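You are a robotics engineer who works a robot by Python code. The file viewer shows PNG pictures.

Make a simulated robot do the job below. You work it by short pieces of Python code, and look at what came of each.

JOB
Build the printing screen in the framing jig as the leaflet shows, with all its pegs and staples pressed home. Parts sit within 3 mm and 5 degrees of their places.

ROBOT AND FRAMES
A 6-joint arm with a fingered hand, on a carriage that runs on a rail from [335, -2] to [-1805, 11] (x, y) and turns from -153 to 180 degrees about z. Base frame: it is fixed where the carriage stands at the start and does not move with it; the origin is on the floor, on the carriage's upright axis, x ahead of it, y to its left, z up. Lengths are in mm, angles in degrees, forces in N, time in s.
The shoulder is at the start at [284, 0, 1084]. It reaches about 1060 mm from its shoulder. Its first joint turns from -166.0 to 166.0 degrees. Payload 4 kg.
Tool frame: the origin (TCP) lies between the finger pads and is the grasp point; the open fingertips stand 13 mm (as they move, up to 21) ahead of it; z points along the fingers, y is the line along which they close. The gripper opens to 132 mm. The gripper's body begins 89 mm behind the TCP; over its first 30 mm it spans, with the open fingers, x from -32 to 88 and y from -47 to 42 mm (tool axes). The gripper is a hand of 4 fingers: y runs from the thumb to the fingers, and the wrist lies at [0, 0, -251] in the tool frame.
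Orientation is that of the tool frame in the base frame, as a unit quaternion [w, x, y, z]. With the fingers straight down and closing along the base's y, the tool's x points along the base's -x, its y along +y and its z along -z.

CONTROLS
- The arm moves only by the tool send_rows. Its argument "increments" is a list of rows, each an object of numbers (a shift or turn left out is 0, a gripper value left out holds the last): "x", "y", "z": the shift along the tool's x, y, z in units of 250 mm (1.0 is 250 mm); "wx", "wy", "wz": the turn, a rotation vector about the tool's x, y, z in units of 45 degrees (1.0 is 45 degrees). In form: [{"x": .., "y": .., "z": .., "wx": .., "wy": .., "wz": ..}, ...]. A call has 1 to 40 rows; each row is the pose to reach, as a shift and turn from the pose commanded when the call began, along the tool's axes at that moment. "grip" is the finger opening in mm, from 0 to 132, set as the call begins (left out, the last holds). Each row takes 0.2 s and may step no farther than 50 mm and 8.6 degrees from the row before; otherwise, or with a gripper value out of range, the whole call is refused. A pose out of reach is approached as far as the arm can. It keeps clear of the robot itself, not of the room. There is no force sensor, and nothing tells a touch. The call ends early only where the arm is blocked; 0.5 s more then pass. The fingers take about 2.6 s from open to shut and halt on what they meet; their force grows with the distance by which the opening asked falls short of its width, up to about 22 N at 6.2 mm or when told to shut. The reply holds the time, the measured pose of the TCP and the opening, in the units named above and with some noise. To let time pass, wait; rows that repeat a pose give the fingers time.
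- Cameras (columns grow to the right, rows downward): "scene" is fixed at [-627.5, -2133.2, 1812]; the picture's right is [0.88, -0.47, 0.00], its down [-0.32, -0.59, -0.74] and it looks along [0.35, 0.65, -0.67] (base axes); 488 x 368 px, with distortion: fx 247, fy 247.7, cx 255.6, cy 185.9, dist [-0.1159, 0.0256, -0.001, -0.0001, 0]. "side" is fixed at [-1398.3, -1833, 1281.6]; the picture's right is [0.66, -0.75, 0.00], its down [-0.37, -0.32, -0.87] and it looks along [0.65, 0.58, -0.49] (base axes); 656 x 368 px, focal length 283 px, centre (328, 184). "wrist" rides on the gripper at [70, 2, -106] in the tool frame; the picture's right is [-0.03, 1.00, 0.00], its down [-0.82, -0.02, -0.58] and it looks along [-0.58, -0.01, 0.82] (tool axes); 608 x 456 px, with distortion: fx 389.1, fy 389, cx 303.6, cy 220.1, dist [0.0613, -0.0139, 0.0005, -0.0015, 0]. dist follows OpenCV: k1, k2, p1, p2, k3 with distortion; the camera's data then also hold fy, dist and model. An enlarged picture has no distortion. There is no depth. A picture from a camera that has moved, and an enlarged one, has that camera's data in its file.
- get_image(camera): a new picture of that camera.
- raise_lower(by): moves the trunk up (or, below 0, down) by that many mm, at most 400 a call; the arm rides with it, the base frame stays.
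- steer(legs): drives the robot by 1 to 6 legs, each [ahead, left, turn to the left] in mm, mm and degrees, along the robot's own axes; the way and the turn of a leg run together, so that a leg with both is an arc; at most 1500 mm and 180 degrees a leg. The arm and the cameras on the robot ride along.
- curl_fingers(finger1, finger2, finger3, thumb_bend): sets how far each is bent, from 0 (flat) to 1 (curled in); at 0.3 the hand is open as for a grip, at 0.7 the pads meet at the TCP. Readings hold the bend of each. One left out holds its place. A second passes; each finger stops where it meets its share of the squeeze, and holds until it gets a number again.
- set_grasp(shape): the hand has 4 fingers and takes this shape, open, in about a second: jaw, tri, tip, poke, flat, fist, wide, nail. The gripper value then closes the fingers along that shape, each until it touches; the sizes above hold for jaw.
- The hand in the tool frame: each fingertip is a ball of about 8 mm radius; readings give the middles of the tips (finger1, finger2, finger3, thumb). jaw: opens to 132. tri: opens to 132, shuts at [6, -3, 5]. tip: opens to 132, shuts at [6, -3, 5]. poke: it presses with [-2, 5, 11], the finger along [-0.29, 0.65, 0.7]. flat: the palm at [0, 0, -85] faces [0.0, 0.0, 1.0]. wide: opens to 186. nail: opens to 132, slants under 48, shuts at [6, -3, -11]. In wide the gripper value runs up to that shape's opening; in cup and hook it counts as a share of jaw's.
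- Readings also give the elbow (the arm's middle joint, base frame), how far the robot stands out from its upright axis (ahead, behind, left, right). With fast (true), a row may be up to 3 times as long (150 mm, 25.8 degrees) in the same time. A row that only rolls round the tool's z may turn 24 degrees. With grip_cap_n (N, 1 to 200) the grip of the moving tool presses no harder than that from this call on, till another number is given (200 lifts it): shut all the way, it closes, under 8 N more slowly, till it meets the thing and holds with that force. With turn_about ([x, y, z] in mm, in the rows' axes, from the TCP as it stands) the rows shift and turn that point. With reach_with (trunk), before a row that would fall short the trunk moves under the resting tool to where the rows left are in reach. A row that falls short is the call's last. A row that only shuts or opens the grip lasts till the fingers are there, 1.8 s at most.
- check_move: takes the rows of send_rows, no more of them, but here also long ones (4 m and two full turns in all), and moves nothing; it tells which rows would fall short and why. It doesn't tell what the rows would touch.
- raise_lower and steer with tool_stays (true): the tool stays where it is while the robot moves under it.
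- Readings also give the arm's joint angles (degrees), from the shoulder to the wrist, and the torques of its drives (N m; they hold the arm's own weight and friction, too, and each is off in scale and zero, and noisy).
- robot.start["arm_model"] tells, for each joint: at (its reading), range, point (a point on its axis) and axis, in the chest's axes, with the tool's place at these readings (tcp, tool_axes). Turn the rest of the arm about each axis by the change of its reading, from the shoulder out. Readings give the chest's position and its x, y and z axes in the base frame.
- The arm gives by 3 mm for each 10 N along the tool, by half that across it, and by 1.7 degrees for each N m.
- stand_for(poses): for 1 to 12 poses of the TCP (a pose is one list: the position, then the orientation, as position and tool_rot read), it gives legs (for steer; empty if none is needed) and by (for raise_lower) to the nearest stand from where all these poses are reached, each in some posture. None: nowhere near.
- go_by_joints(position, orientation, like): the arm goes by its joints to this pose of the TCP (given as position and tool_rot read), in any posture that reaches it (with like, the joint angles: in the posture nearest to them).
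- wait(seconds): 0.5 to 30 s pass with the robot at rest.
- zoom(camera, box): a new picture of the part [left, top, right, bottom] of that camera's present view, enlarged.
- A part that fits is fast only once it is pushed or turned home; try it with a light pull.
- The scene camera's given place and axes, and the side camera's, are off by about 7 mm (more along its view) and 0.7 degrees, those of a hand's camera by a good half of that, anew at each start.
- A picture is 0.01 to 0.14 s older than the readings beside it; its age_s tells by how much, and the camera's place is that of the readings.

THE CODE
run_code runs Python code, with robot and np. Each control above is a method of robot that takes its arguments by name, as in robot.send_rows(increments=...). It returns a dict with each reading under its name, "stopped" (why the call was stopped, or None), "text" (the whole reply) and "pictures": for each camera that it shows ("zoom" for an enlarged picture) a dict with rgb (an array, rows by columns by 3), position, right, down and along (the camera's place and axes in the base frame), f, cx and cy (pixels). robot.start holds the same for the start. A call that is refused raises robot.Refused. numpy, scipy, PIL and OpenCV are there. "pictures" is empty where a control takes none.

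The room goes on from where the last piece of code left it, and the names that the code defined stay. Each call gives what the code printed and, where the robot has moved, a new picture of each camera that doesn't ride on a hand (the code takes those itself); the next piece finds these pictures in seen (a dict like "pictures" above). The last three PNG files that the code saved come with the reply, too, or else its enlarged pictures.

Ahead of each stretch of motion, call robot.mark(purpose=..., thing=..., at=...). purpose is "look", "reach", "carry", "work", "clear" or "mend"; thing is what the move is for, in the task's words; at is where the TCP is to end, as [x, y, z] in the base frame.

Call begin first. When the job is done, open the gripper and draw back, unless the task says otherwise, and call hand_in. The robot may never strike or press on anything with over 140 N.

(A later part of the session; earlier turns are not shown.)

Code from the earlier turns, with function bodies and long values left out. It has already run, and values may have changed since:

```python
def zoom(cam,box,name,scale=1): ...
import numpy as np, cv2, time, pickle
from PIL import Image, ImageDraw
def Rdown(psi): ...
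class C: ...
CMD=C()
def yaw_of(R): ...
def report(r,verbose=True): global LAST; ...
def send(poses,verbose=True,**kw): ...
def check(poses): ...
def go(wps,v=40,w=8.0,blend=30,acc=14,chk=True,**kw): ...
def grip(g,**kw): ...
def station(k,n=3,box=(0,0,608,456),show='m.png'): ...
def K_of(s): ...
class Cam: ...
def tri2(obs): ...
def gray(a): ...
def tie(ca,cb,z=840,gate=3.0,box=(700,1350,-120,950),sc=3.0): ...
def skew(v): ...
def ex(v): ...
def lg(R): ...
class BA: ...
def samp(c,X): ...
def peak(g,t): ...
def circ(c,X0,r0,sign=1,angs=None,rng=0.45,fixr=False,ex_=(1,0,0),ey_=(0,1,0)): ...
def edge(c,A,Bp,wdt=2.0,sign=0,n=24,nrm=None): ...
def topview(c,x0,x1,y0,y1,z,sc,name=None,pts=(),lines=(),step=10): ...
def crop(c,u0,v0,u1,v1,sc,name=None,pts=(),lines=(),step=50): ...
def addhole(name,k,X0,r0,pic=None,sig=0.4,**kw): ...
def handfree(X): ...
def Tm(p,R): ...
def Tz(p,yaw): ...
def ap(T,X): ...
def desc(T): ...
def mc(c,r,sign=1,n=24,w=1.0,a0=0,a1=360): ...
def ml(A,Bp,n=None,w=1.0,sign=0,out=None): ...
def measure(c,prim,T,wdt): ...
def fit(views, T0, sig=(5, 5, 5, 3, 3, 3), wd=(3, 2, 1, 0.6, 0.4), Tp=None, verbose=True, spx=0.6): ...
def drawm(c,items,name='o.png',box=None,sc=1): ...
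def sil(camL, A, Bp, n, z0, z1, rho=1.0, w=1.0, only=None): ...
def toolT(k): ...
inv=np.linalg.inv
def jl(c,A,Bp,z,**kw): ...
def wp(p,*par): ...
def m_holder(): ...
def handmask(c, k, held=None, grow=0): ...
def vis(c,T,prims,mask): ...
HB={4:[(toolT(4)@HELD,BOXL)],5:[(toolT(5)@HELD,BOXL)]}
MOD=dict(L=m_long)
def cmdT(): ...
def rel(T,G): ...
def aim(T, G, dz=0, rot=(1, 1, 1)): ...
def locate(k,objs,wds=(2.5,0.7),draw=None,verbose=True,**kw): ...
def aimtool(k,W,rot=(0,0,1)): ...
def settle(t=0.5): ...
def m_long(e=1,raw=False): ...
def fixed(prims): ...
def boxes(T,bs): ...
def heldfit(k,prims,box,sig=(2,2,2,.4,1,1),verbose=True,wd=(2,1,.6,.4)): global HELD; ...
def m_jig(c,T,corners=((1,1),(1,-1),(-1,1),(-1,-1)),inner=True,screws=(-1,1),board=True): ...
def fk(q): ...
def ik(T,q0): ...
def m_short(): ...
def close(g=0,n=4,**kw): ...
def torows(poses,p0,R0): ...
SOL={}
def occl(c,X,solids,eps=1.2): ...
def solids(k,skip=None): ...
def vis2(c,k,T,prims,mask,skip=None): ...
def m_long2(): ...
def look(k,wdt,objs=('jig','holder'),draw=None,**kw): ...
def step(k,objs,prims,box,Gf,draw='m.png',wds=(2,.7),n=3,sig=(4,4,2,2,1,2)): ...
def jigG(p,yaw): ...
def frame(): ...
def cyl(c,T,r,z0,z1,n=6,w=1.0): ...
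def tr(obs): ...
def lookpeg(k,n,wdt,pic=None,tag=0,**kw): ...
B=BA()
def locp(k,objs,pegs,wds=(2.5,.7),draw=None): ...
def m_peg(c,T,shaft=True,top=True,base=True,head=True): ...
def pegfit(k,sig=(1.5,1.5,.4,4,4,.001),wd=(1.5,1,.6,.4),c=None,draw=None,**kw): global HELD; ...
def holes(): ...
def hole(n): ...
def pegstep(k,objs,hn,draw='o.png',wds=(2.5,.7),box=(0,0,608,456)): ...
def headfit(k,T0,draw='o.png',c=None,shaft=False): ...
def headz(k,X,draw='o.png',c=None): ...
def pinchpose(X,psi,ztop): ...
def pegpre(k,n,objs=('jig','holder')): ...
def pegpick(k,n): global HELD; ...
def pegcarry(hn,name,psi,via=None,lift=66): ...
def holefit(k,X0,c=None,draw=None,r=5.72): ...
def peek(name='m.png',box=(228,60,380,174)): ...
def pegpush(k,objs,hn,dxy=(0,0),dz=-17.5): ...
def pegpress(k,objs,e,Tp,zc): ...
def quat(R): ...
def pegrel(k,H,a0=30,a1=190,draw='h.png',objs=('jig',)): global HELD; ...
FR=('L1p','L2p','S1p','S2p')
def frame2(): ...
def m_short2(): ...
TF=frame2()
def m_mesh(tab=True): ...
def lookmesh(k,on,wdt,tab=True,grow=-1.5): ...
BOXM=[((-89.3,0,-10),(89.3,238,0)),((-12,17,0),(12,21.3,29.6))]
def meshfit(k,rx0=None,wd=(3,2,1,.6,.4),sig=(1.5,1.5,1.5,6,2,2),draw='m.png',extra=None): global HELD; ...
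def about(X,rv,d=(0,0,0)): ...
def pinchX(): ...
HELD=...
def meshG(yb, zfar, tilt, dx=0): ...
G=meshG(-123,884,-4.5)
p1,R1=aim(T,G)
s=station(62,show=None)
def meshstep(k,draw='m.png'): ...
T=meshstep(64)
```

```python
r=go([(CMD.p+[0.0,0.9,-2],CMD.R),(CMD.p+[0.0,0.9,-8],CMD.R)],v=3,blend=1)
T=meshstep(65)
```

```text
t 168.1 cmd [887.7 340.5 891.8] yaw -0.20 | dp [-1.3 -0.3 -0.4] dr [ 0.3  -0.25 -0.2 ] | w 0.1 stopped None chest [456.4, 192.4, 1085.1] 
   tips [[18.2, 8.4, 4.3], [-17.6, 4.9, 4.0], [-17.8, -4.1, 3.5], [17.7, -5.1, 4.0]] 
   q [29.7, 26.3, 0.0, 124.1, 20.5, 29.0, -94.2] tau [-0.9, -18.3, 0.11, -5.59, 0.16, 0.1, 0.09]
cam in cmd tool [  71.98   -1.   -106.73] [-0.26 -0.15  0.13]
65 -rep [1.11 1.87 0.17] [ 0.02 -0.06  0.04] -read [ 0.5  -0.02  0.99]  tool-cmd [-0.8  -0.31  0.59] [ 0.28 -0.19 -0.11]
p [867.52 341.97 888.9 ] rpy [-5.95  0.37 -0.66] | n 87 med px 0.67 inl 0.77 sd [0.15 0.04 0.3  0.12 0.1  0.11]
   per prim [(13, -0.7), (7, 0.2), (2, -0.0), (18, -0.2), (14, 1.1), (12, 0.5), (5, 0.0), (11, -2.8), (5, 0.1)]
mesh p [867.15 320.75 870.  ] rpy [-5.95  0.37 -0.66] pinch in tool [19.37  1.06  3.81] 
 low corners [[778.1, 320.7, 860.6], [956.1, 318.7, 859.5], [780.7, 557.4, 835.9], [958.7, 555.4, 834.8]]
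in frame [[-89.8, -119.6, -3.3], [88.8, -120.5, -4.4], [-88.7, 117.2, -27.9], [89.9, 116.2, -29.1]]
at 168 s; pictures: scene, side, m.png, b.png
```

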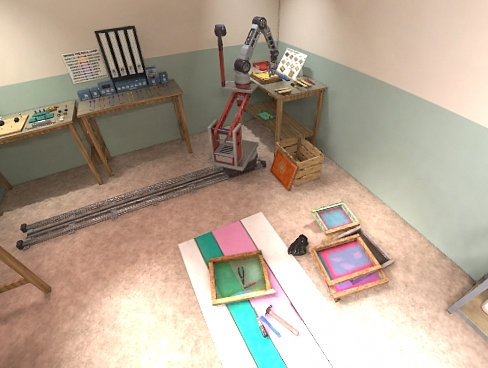

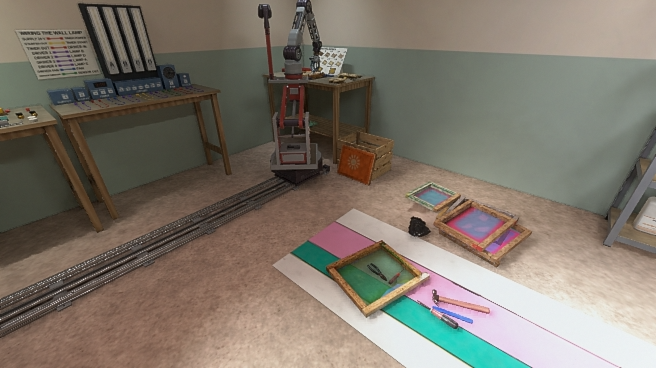

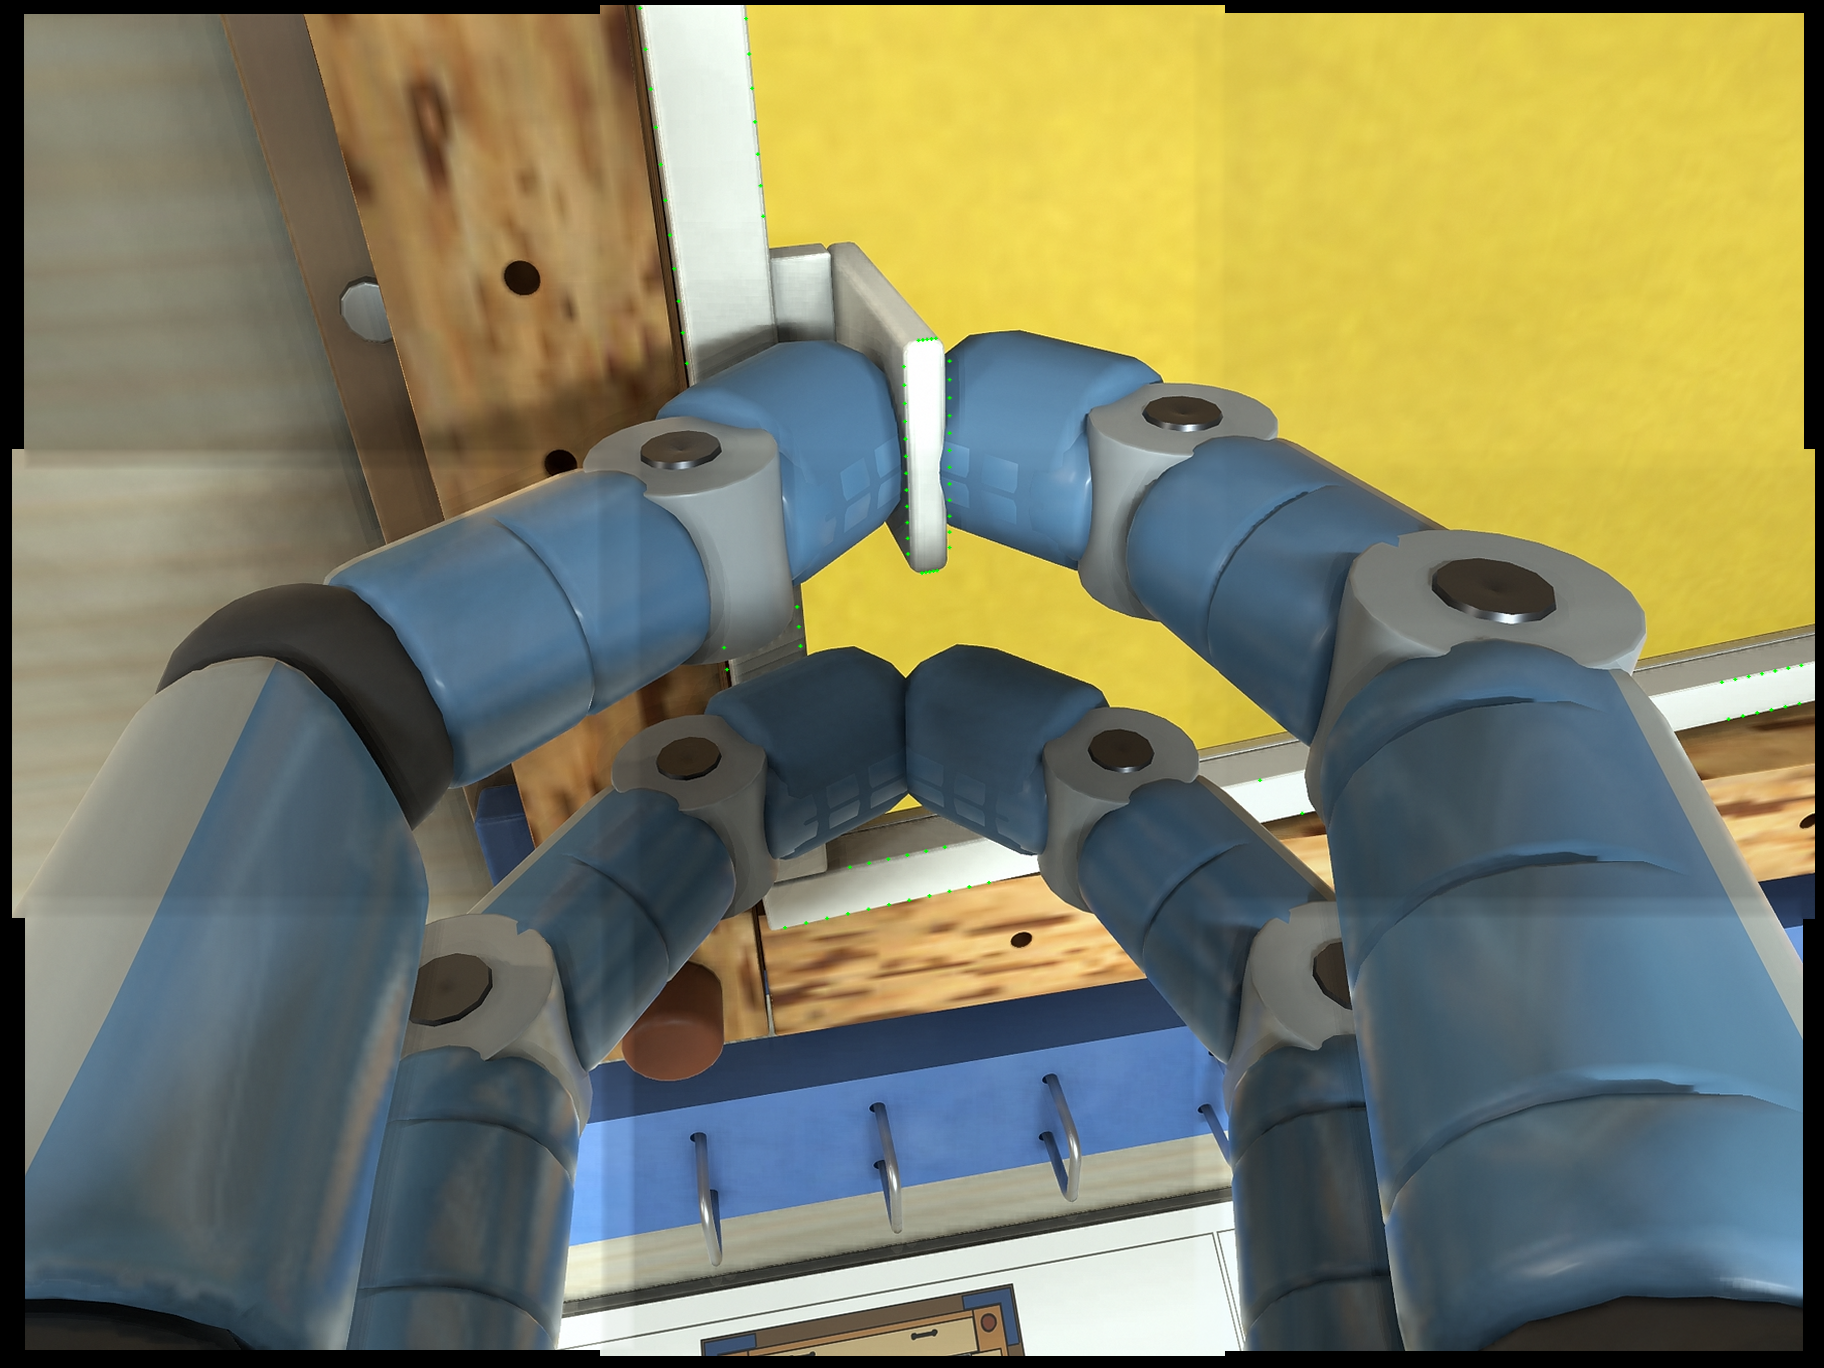

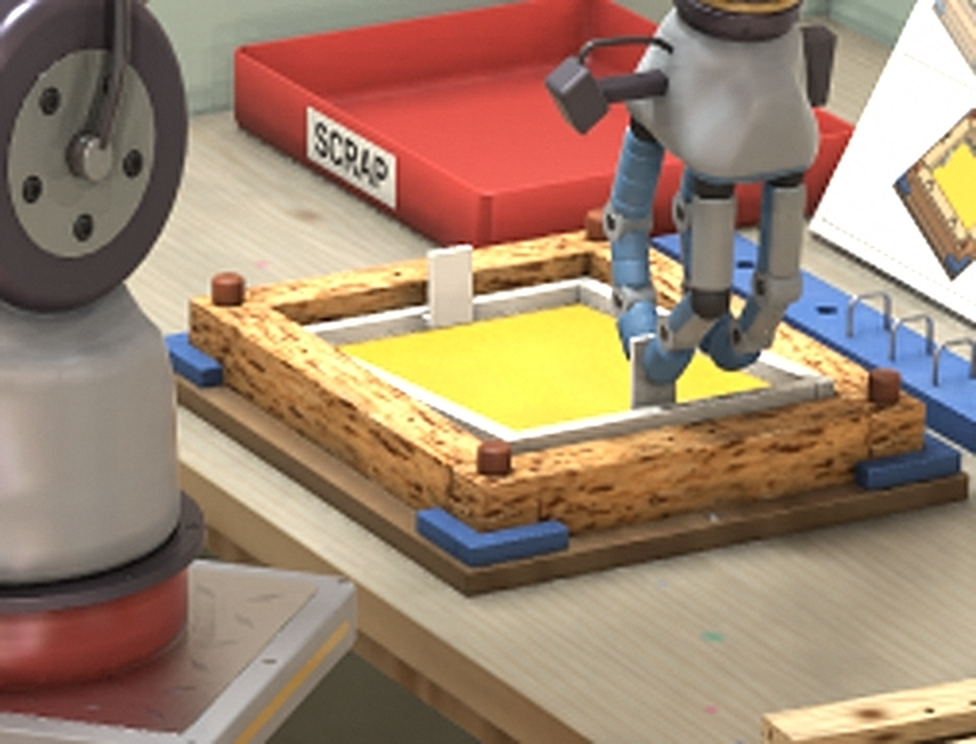

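```python
X=pinchX();ax=CMD.R[:,0]*-1
tilt=np.degrees(np.arctan2(CMD.R[1,2],-CMD.R[2,2]));print(tilt)
Rf=Rdown(-0.3);pf=X+[0,-2.3,-20.5]-Rf@[18,0.5,4.7]
robot.mark(purpose='carry',thing='mesh',at=list(pf.round(1)))
r=go([(pf,Rf)],v=3,w=1.4)
Hs=HELD.copy()
HELD=inv(Tm(CMD.p+[-0.8,0,0.5],CMD.R))@meshG(-119.4,837.4,0,dx=-0.3)
T=meshstep(66)
```

```text
9.801572001147875
t 170.1 cmd [887.7 338.9 871.6] yaw -0.30 | dp [-0.8  0.5  1.4] dr [ 0.11 -0.57 -0.39] | w 0.1 stopped None chest [456.3, 192.4, 1085.2] 
   tips [[18.1, 7.3, 4.5], [-17.6, 4.9, 4.0], [-17.8, -4.1, 3.5], [17.7, -5.0, 4.9]] 
   q [24.3, 29.0, 0.0, 122.8, -0.2, 27.7, -70.2] tau [-0.75, -19.36, -0.05, -5.28, -0.12, 0.01, 0.1]
cam in cmd tool [  70.98    3.6  -107.42] [-0.06 -0.6   0.36]
66 -rep [-0.03 -0.64 -1.12] [ 0.03  0.04 -0.  ] -read [ 0.49  0.72 -0.64]  tool-cmd [-0.28  1.19  0.79] [ 0.09 -0.56 -0.37]
p [868.26 340.72 868.1 ] rpy [-0.12 -0.05 -0.45] | n 73 med px 0.37 inl 0.74 sd [0.21 0.04 0.43 0.14 0.13 0.08]
   per prim [(13, 0.2), (7, -1.7), (3, 0.2), (11, 0.0), (5, -1.5), (12, 3.9), (5, 0.1), (12, -0.2), (5, -0.3)]
mesh p [868.12 321.53 847.14] rpy [-0.12 -0.05 -0.45] pinch in tool [19.18  0.38  4.08] 
 low corners [[779.1, 322.2, 837.1], [957.1, 320.8, 837.2], [781.0, 560.2, 836.6], [959.0, 558.8, 836.7]]
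in frame [[-88.7, -118.1, -26.8], [89.9, -118.3, -26.7], [-88.4, 119.9, -27.3], [90.2, 119.7, -27.2]]
at 170 s; pictures: scene, side, m.png, b.png
```

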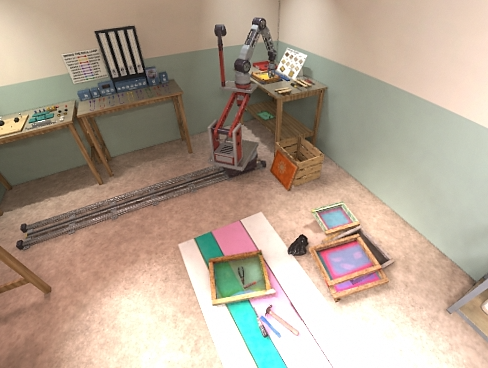

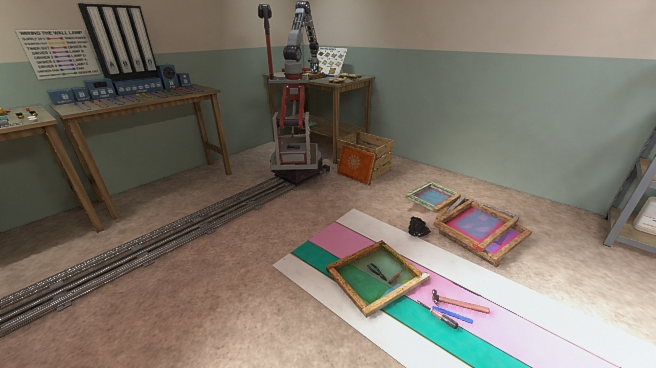

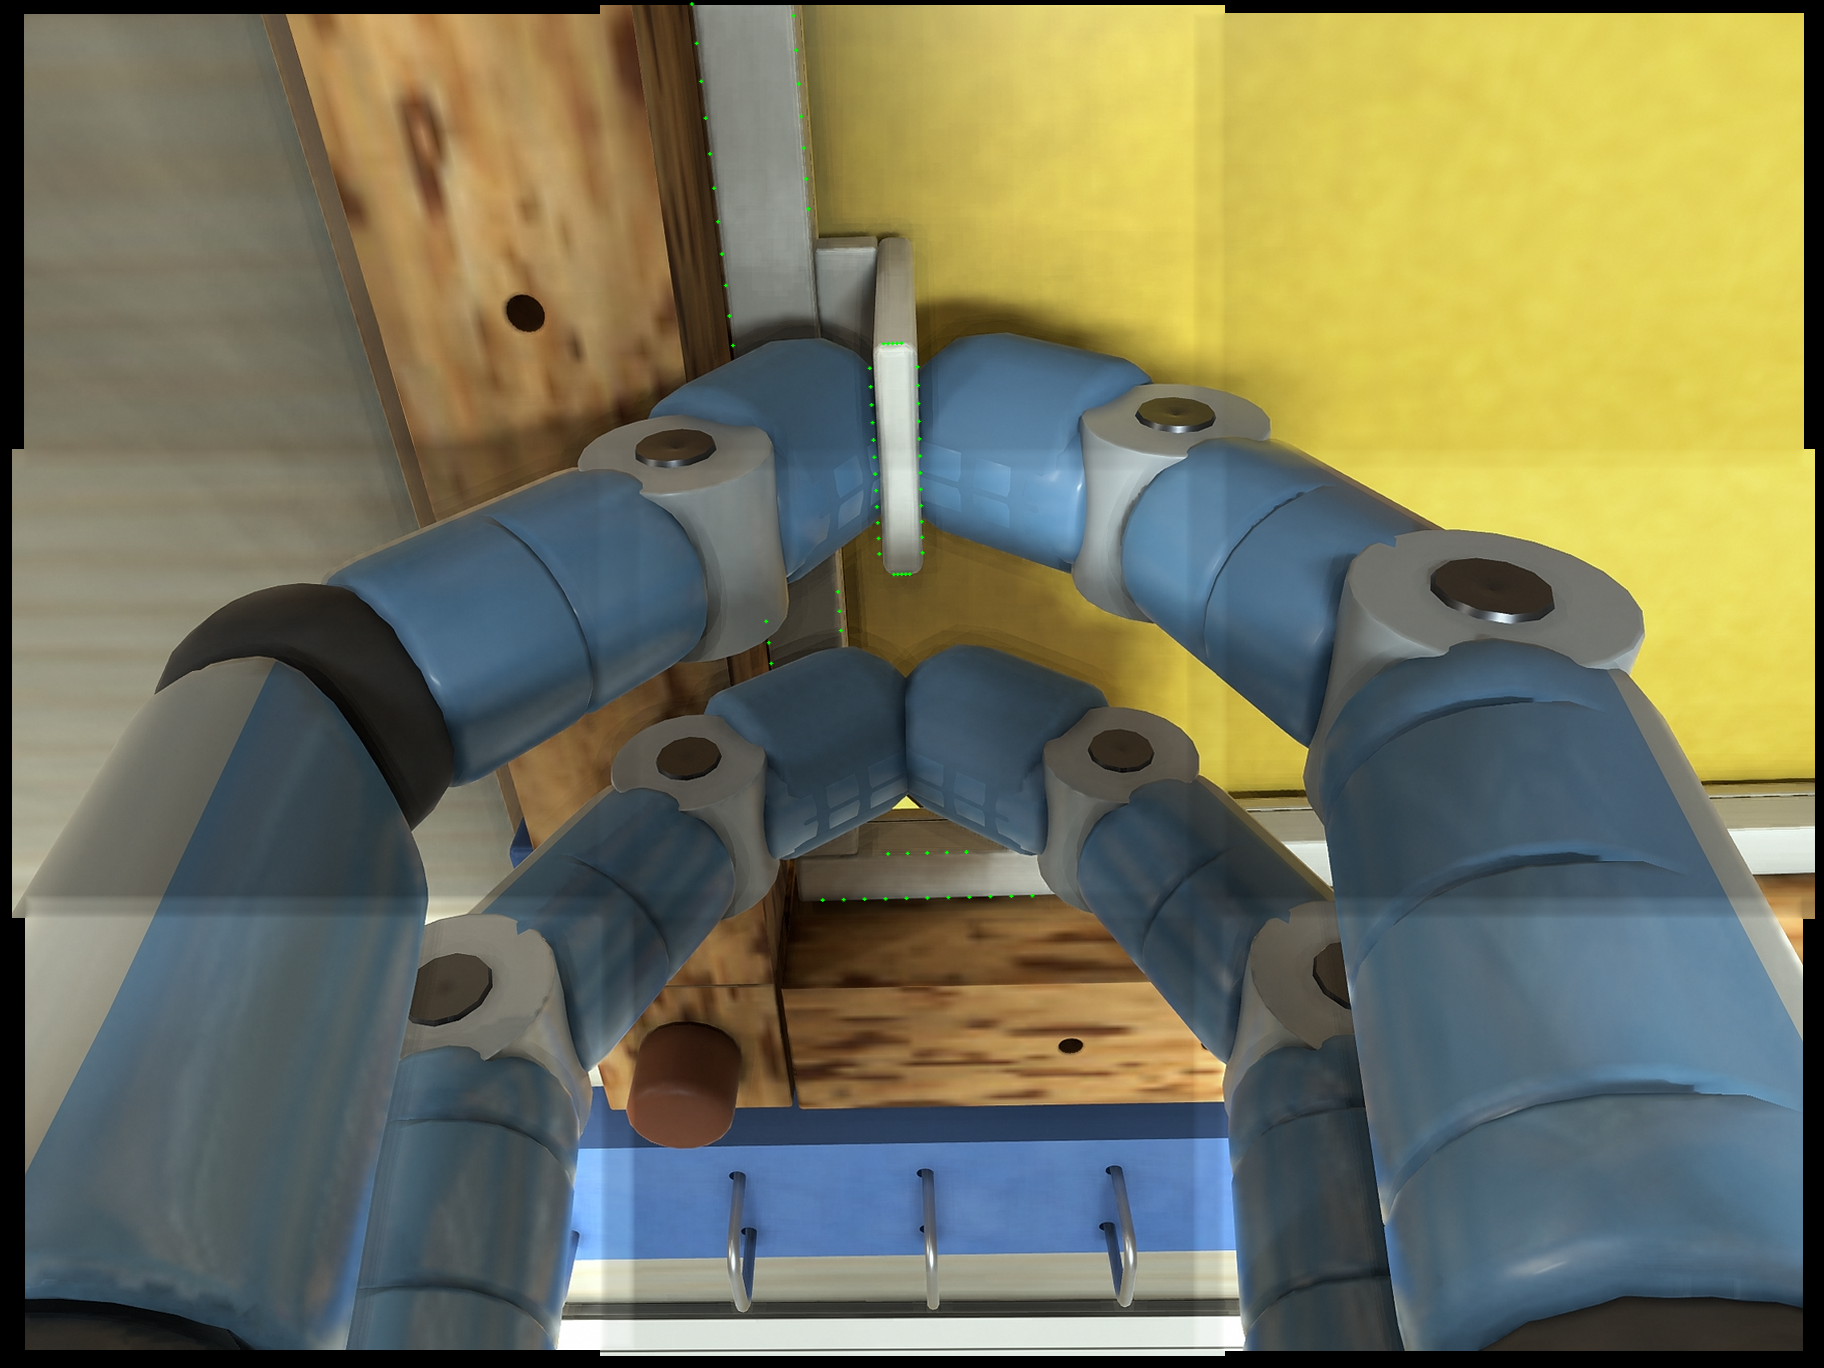

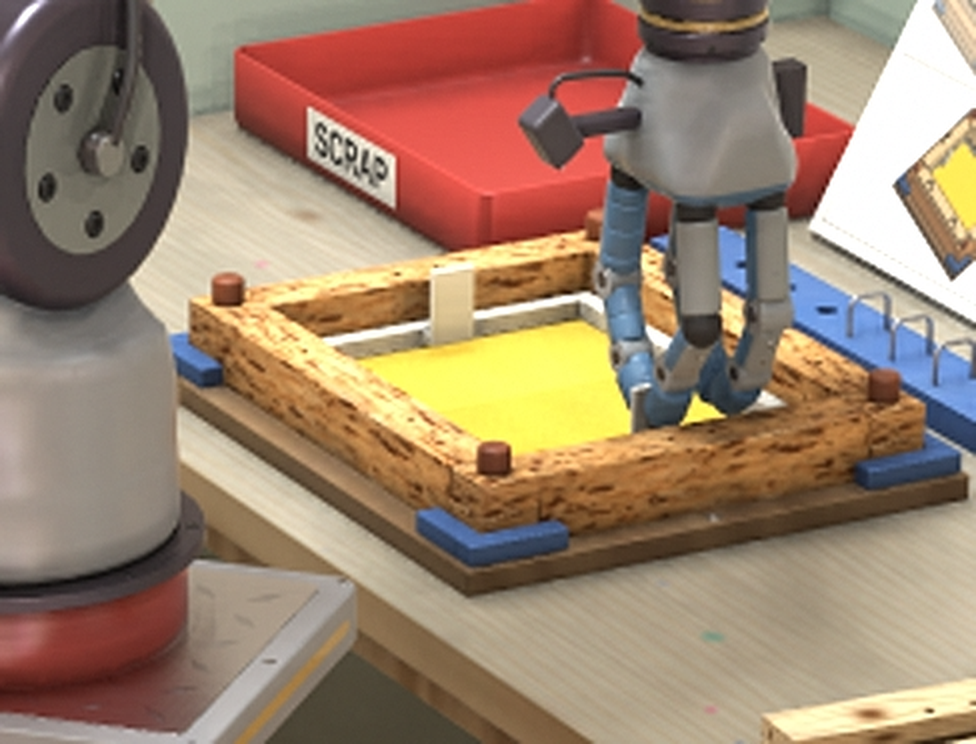

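```python
B.obj['Mp']=dict(T=T.copy(),lev=('bartop',-4.5,0.7));
pts=dict(l1e=[1094,187,845],l1c=[1094,67,853],l1s=[1094,-52,845],l2e=[1152,187,845],l2c=[1152,67,853],s1=[810,-5,853],s1e=[890,-5,845],s1w=[730,-5,845],s2e=[890,-65,845])
for k in sorted(k for k in B.cam if k!=0):
    c=B.C(k);X=np.array(list(pts.values()),float);u=c.proj(X);d=(X-c.p)@c.R[:,2];mk=handmask(c,k,None,grow=-3)
    ok={n:(int(a),int(b)) for n,(a,b),z in zip(pts,u,d) if 0<a<c.rgb.shape[1] and 0<b<c.rgb.shape[0] and z>0 and not mk[int(b),int(a)]}
    if ok: print(k,c.p.round(0),ok)
pz=zoom('side',[324,72,366,96],'a.png',scale=2.2)
pz2=zoom('scene',[270,75,312,95],'b.png',scale=2.5)
```

```text
1 [ 822.  211. 1244.] {'l1e': (382, 468), 'l1c': (39, 255), 'l2e': (312, 568)}
2 [ 803.  235. 1135.] {'l1e': (799, 883), 'l1c': (448, 906), 'l2e': (811, 994), 'l2c': (487, 1016)}
3 [802. 234. 990.] {'l1e': (740, 1314)}
8 [816. 174. 979.] {'l1e': (1002, 1333)}
25 [769.  58. 981.] {'s1': (355, 320)}
26 [770.  54. 955.] {'s1': (283, 407)}
48 [ 976.  353. 1014.] {'s1e': (648, 1337)}
49 [ 974.  353. 1009.] {'s1e': (653, 1359)}
55 [ 739.  348. 1007.] {'s1': (534, 1367)}
at 170 s; pictures: a.png, b.png
```

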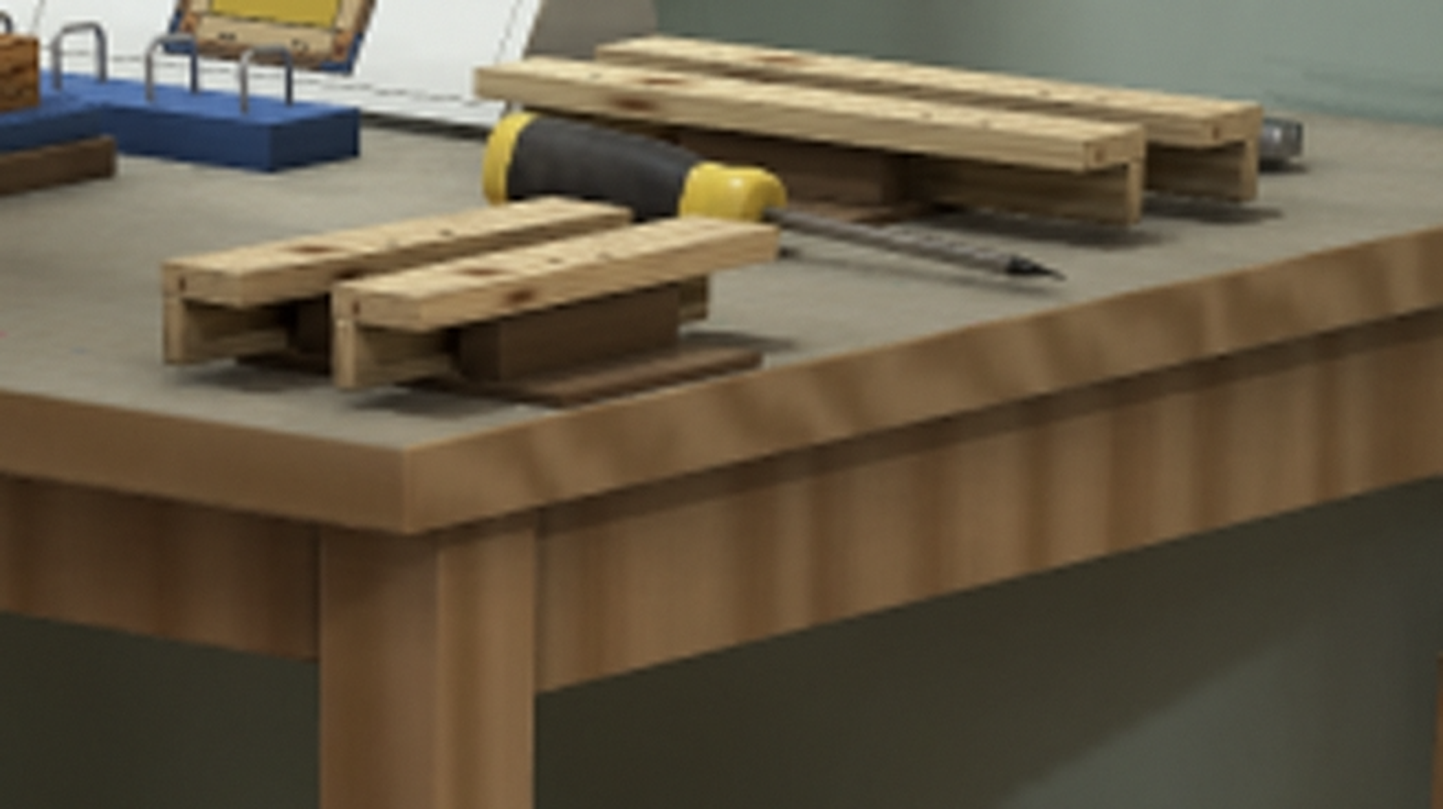

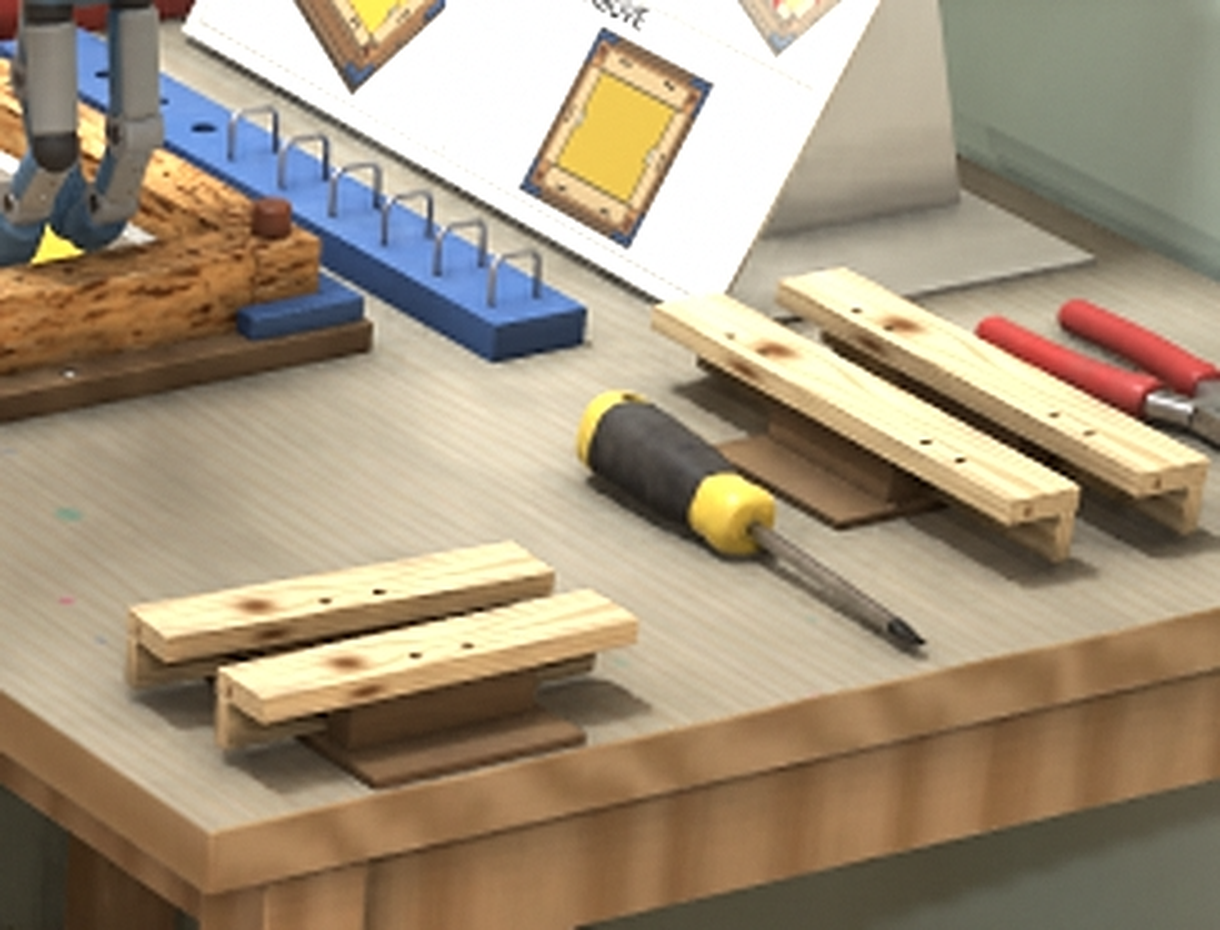

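```python
c=B.C(2);Image.fromarray(c.rgb[800:1120,150:900]).resize((1875,800),Image.LANCZOS).save('a.png')
topview(c,1050,1230,-80,210,853.5,6,'b.png')
c=B.C(1);Image.fromarray(c.rgb[120:660,0:450]).resize((1125,1350),Image.LANCZOS).save('c.png')
```

```text
at 170 s; pictures: a.png, b.png, c.png
```

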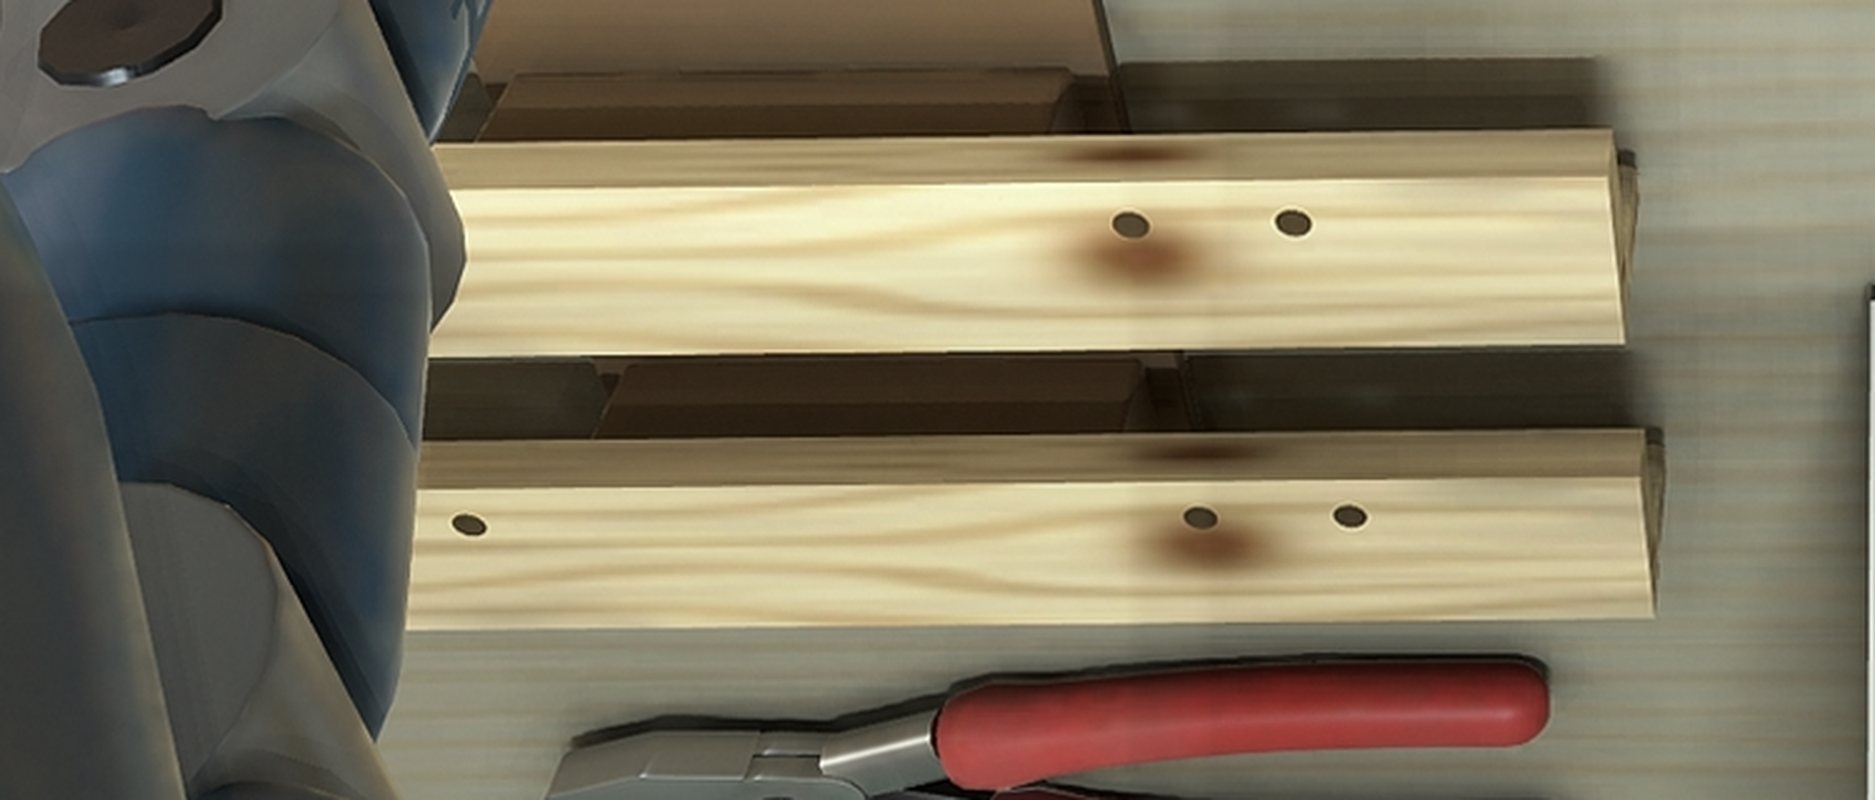

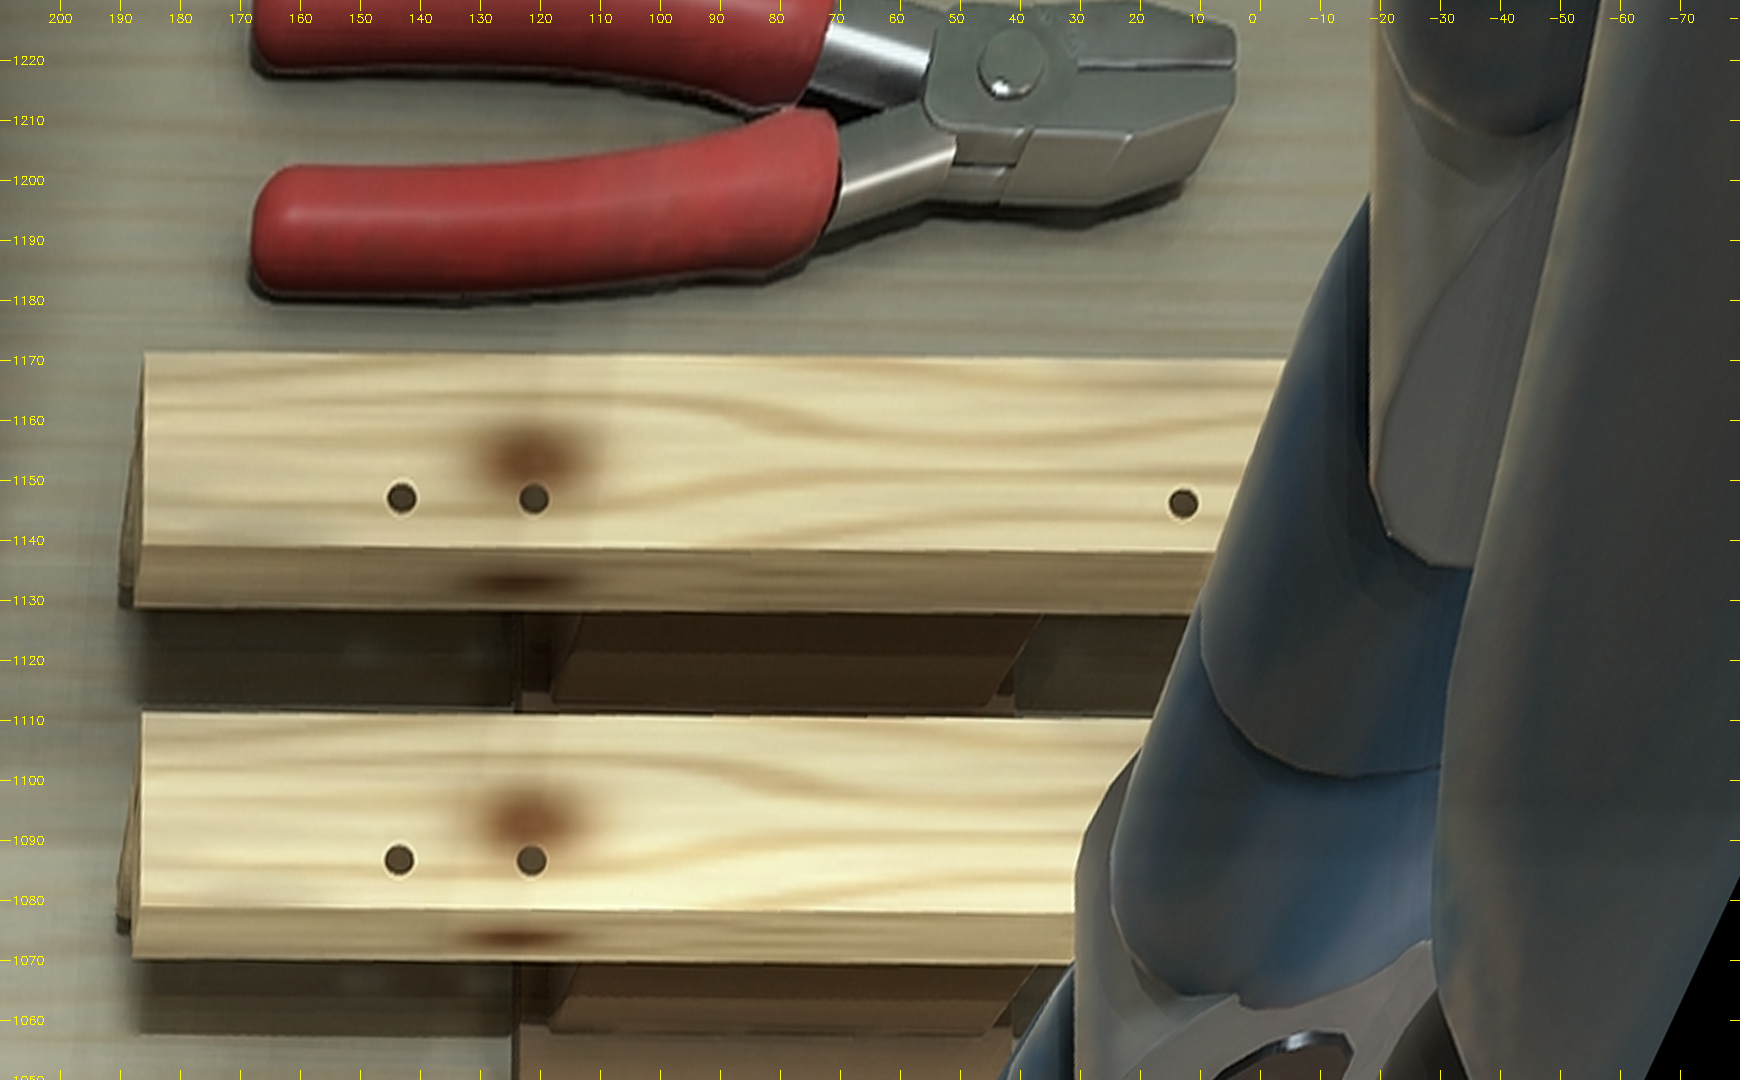

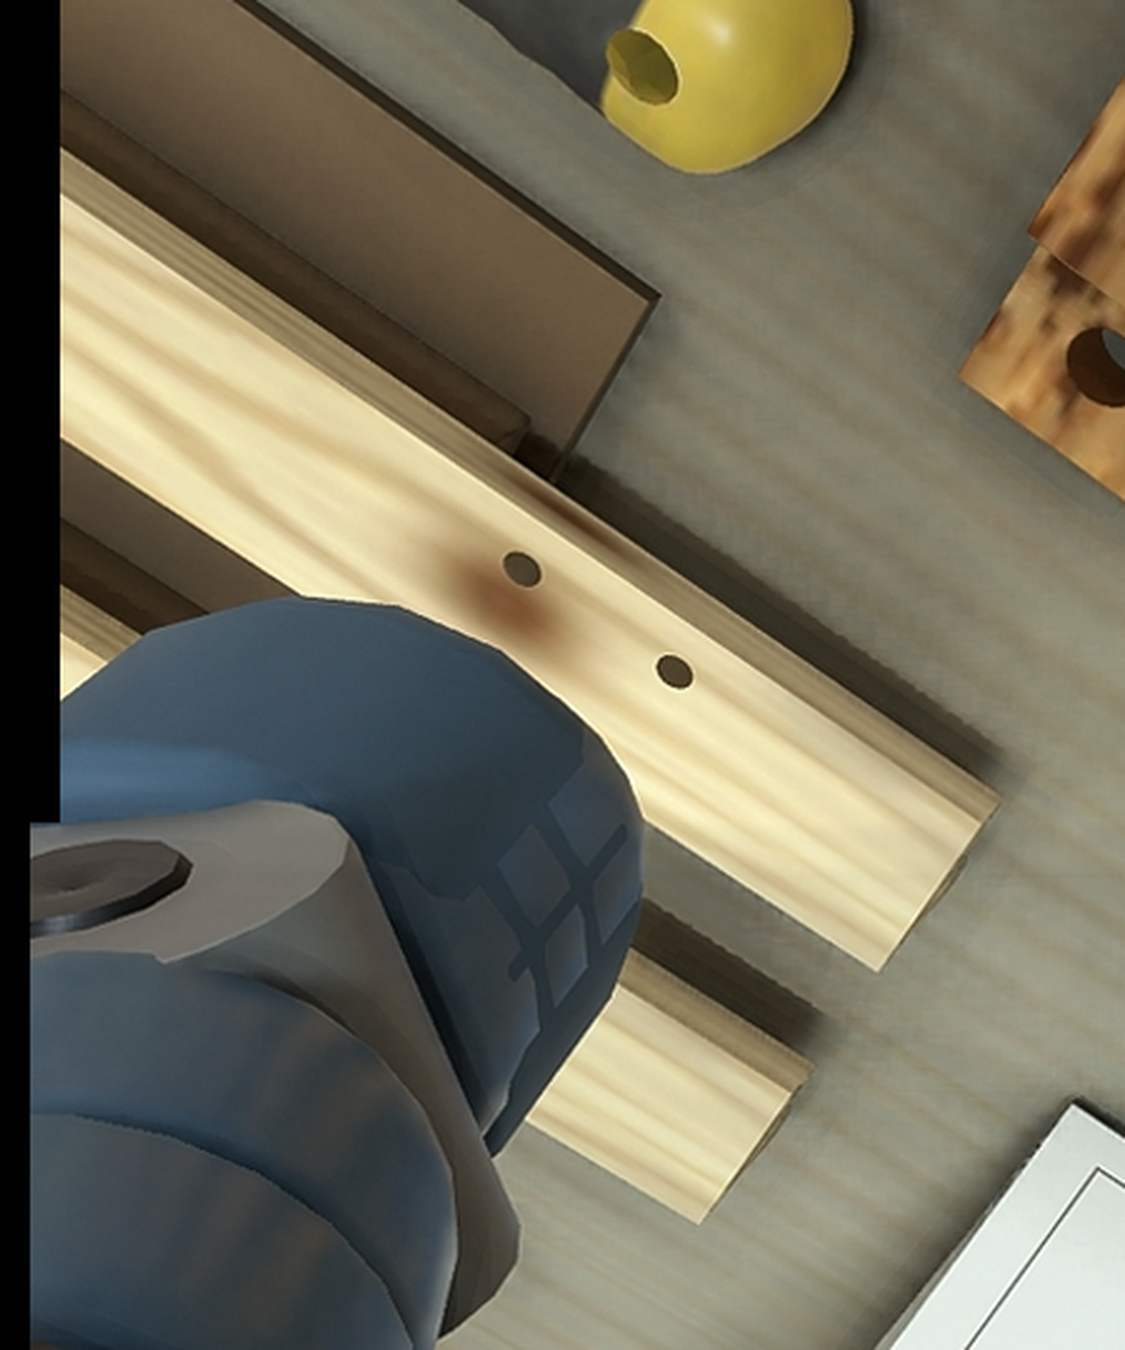

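```python
for n_,s_ in dict(to=.7,ti=.7,tl=1.,tf=1.,ul=1.,thr=.5,tlp=2.).items(): B.par[n_]=[0.,s_]
def m_strip(h,holes,lp,low=False):
    pr=[wp(q:=mc((s,0,0),2.45),('thr',q['out'])) for s in holes]
    pr+=[wp(ml((-h+2,-8,0),(h-2,-8,0),n=int(h*.6)),('to',(0,-1,0))),wp(ml((-h+2,24.2,0),(h-2,24.2,0),n=int(h*.6)),('ti',(0,1,0)))]
    pr+=[wp(ml((s*h,-7,0),(s*h,23,0),n=12),(lp,(s,0,0))) for s in (-1,1)]
    if low: pr+=[wp(ml((-h+2,-8,-9),(h-2,-8,-9),n=int(h*.5)),('to',(0,-1,0)),('tf',(0,0,-1)))]
    return pr
MOD['T']=lambda low=False:m_strip(119,(-76,-54,54,76),'tl',low)
MOD['U']=lambda low=False:m_strip(79.5,(-11,11),'ul',low)
def BOXT(h): return [((-h,-8,-9),(h,24.2,0)),((-h,16,-26),(h,24.2,0))]
B.obj['TA@0']=dict(T=Tz([1086.1,67.4,853.5],-90.4),lev=('bartop',1.6,1.5))
B.obj['TB@0']=dict(T=Tz([1146.5,67.0,853.5],-90.4),lev=('bartop',1.6,1.5))
SOL['TA@0']=(BOXT(119),0,1e9);SOL['TB@0']=(BOXT(119),0,1e9)
def lookstrip(k,on,wdt,low=False,grow=-1.5,pic=None,tag=0):
    c=B.C(k,pic);T=B.obj[on]['T'];mk=handmask(c,k,None,grow=grow)
    pr=vis2(c,k,T,MOD[on[0]](low),mk,on);B.see(on,k,pr,wdt,pic,tag);return c,(T,fixed(pr))
for wdt in (1.5,.7,.5):
    for k in (1,2,3,8):
        for on in ('TA@0','TB@0'): lookstrip(k,on,wdt,low=True,grow=1)
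    B.solve(it=7,verbose=False)
print([(k,v) for k,v in B.err.items() if False][:0])
B.eshow([1,2,3,8])
print({n:round(float(B.par[n][0]),2) for n in 'to ti tl tf thr'.split()},desc(B.obj['TA@0']['T']),desc(B.obj['TB@0']['T']))
c,i1=lookstrip(2,'TA@0',.5,True,1);c,i2=lookstrip(2,'TB@0',.5,True,1);drawm(c,[i1,i2],'a.png',box=(150,800,900,1120),sc=2.5)
TF=frame2()
```

```text
[]
('jig', 1, 0) [(16, 0.0), (16, 0.0), (4, -0.2), (4, -0.3), (9, -0.3), (9, -0.5), (16, 1.9), (16, -0.2), (4, 0.0), (4, 0.2), (9, 0.0), (9, -0.4), (24, 0.0), (70, -0.3), (8, -0.3), (38, 1.1)]
('holder', 1, 0) [(24, -0.0), (24, -0.1), (24, -0.0), (24, -0.1), (132, -0.0), (128, 0.1), (13, 0.1), (13, -0.8)]
('L1@0', 1, 0) [(24, -0.1), (24, -0.2), (41, -0.5), (50, -0.0), (9, 0.8), (9, 0.2), (47, -0.1)]
('jig', 2, 0) [(16, 2.5), (16, 0.0), (4, 0.2), (4, 0.5), (9, 0.1), (9, -0.6), (24, 0.3), (17, -0.4)]
('holder', 2, 0) [(56, 0.0), (50, -0.0), (13, -0.7)]
('L1@0', 2, 0) [(24, -0.1), (24, -0.2), (54, 0.1), (52, -0.1), (9, 0.3), (9, 0.1), (49, -0.2)]
('jig', 3, 0) [(13, 1.8), (9, 0.4), (3, 0.7)]
('holder', 3, 0) [(22, 0.1), (25, 0.0), (13, -1.5)]
('L1@0', 3, 0) [(21, 0.1), (24, -0.1), (24, -0.0), (58, 0.3), (58, -0.2), (9, 0.3), (9, -0.1), (44, -0.3)]
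('L2@0', 1, 0) [(24, -0.1), (24, -0.1), (25, 0.4), (35, -0.1), (9, 0.2), (9, 0.2), (32, -0.2)]
('L2@0', 2, 0) [(14, -0.1), (24, -0.1), (24, -0.2), (58, 0.4), (58, -0.3), (9, 0.5), (9, 0.2), (54, 0.0)]
('S1@0', 2, 0) [(24, -0.1), (24, -0.2), (24, -0.0), (38, 0.2), (37, -0.2), (9, 0.3), (31, -0.0)]
('S2@0', 2, 0) [(16, -0.1), (24, -0.1), (16, 0.0), (21, -0.4), (2, 0.8), (26, -0.1)]
('L2@0', 3, 0) [(24, 0.0), (14, 0.7), (29, -0.5), (8, 0.5), (9, 0.1), (25, -0.2)]
('jig', 8, 0) [(20, -0.3)]
('holder', 8, 0) [(2, -0.5), (13, -0.0)]
('L2@0', 8, 0) [(3, -0.6), (4, 0.7), (5, 0.4), (22, 0.3), (48, -0.9), (9, -0.1), (9, -0.4), (53, 1.3)]
('S1@0', 8, 0) [(24, 0.0), (15, 0.0), (15, 0.0), (10, -0.3), (5, -0.2), (13, 0.2)]
('P1@0', 1, 0) [(6, 0.5), (6, -0.2), (6, -0.1), (6, -0.2), (12, -0.3), (12, -0.0)]
('P2@0', 1, 0) [(6, 0.3), (6, -0.4), (6, -0.1), (6, 0.1), (12, -0.2), (12, -0.3)]
('P3@0', 1, 0) [(6, -0.1), (6, 0.4), (6, 0.8), (6, 0.4), (12, -0.1), (12, 0.3)]
('P4@0', 1, 0) [(6, 0.5), (6, 0.1), (6, 1.2), (3, -0.0), (12, -0.1), (12, 0.0)]
('TA@0', 1, 0) [(19, 0.2), (5, -0.1), (12, 0.0), (19, 0.1)]
('TB@0', 1, 0) [(10, 0.1)]
('TA@0', 2, 0) [(24, -0.0), (24, -0.0), (42, -0.1), (46, 0.1), (12, -0.1), (35, -0.1)]
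('TB@0', 2, 0) [(24, 0.0), (24, 0.0), (49, 0.0), (48, -0.1), (12, -0.0), (41, 0.1)]
('TA@0', 3, 0) [(11, -0.0), (7, -0.2), (10, -0.0)]
('TB@0', 3, 0) []
('TA@0', 8, 0) [None, None, (28, 0.0), (3, 0.7), (24, -0.0)]
('TB@0', 8, 0) []
{'to': 0.01, 'ti': 0.03, 'tl': 0.12, 'tf': -0.01, 'thr': -0.01} p [1086.     67.59  853.8 ] rpy [  0.     0.   -90.36] p [1146.47   67.11  853.55] rpy [ -0.     0.   -90.36]
frame p [868.27 439.59 863.89] rpy [ 0.    0.   -0.41] -0.47837049415745586 -0.3457901013435105
L1p off [ 0.63  0.01 -0.  ] deg [0.   0.   0.09] p [973.9  438.85 863.88] rpy [ 0.   -0.   89.68]
L2p off [-0.69  0.26  0.04] deg [-0.   -0.    0.16] p [762.58 440.61 863.93] rpy [  0.    -0.   -90.25]
S1p off [-0.12  0.08  0.03] deg [ 0.    0.   -0.11] p [869.12 574.67 863.92] rpy [ -0.    -0.   179.48]
S2p off [ 0.19 -0.35 -0.07] deg [ 0.   -0.   -0.08] p [867.49 304.24 863.82] rpy [ 0.   -0.   -0.49]
at 170 s; pictures: a.png
```

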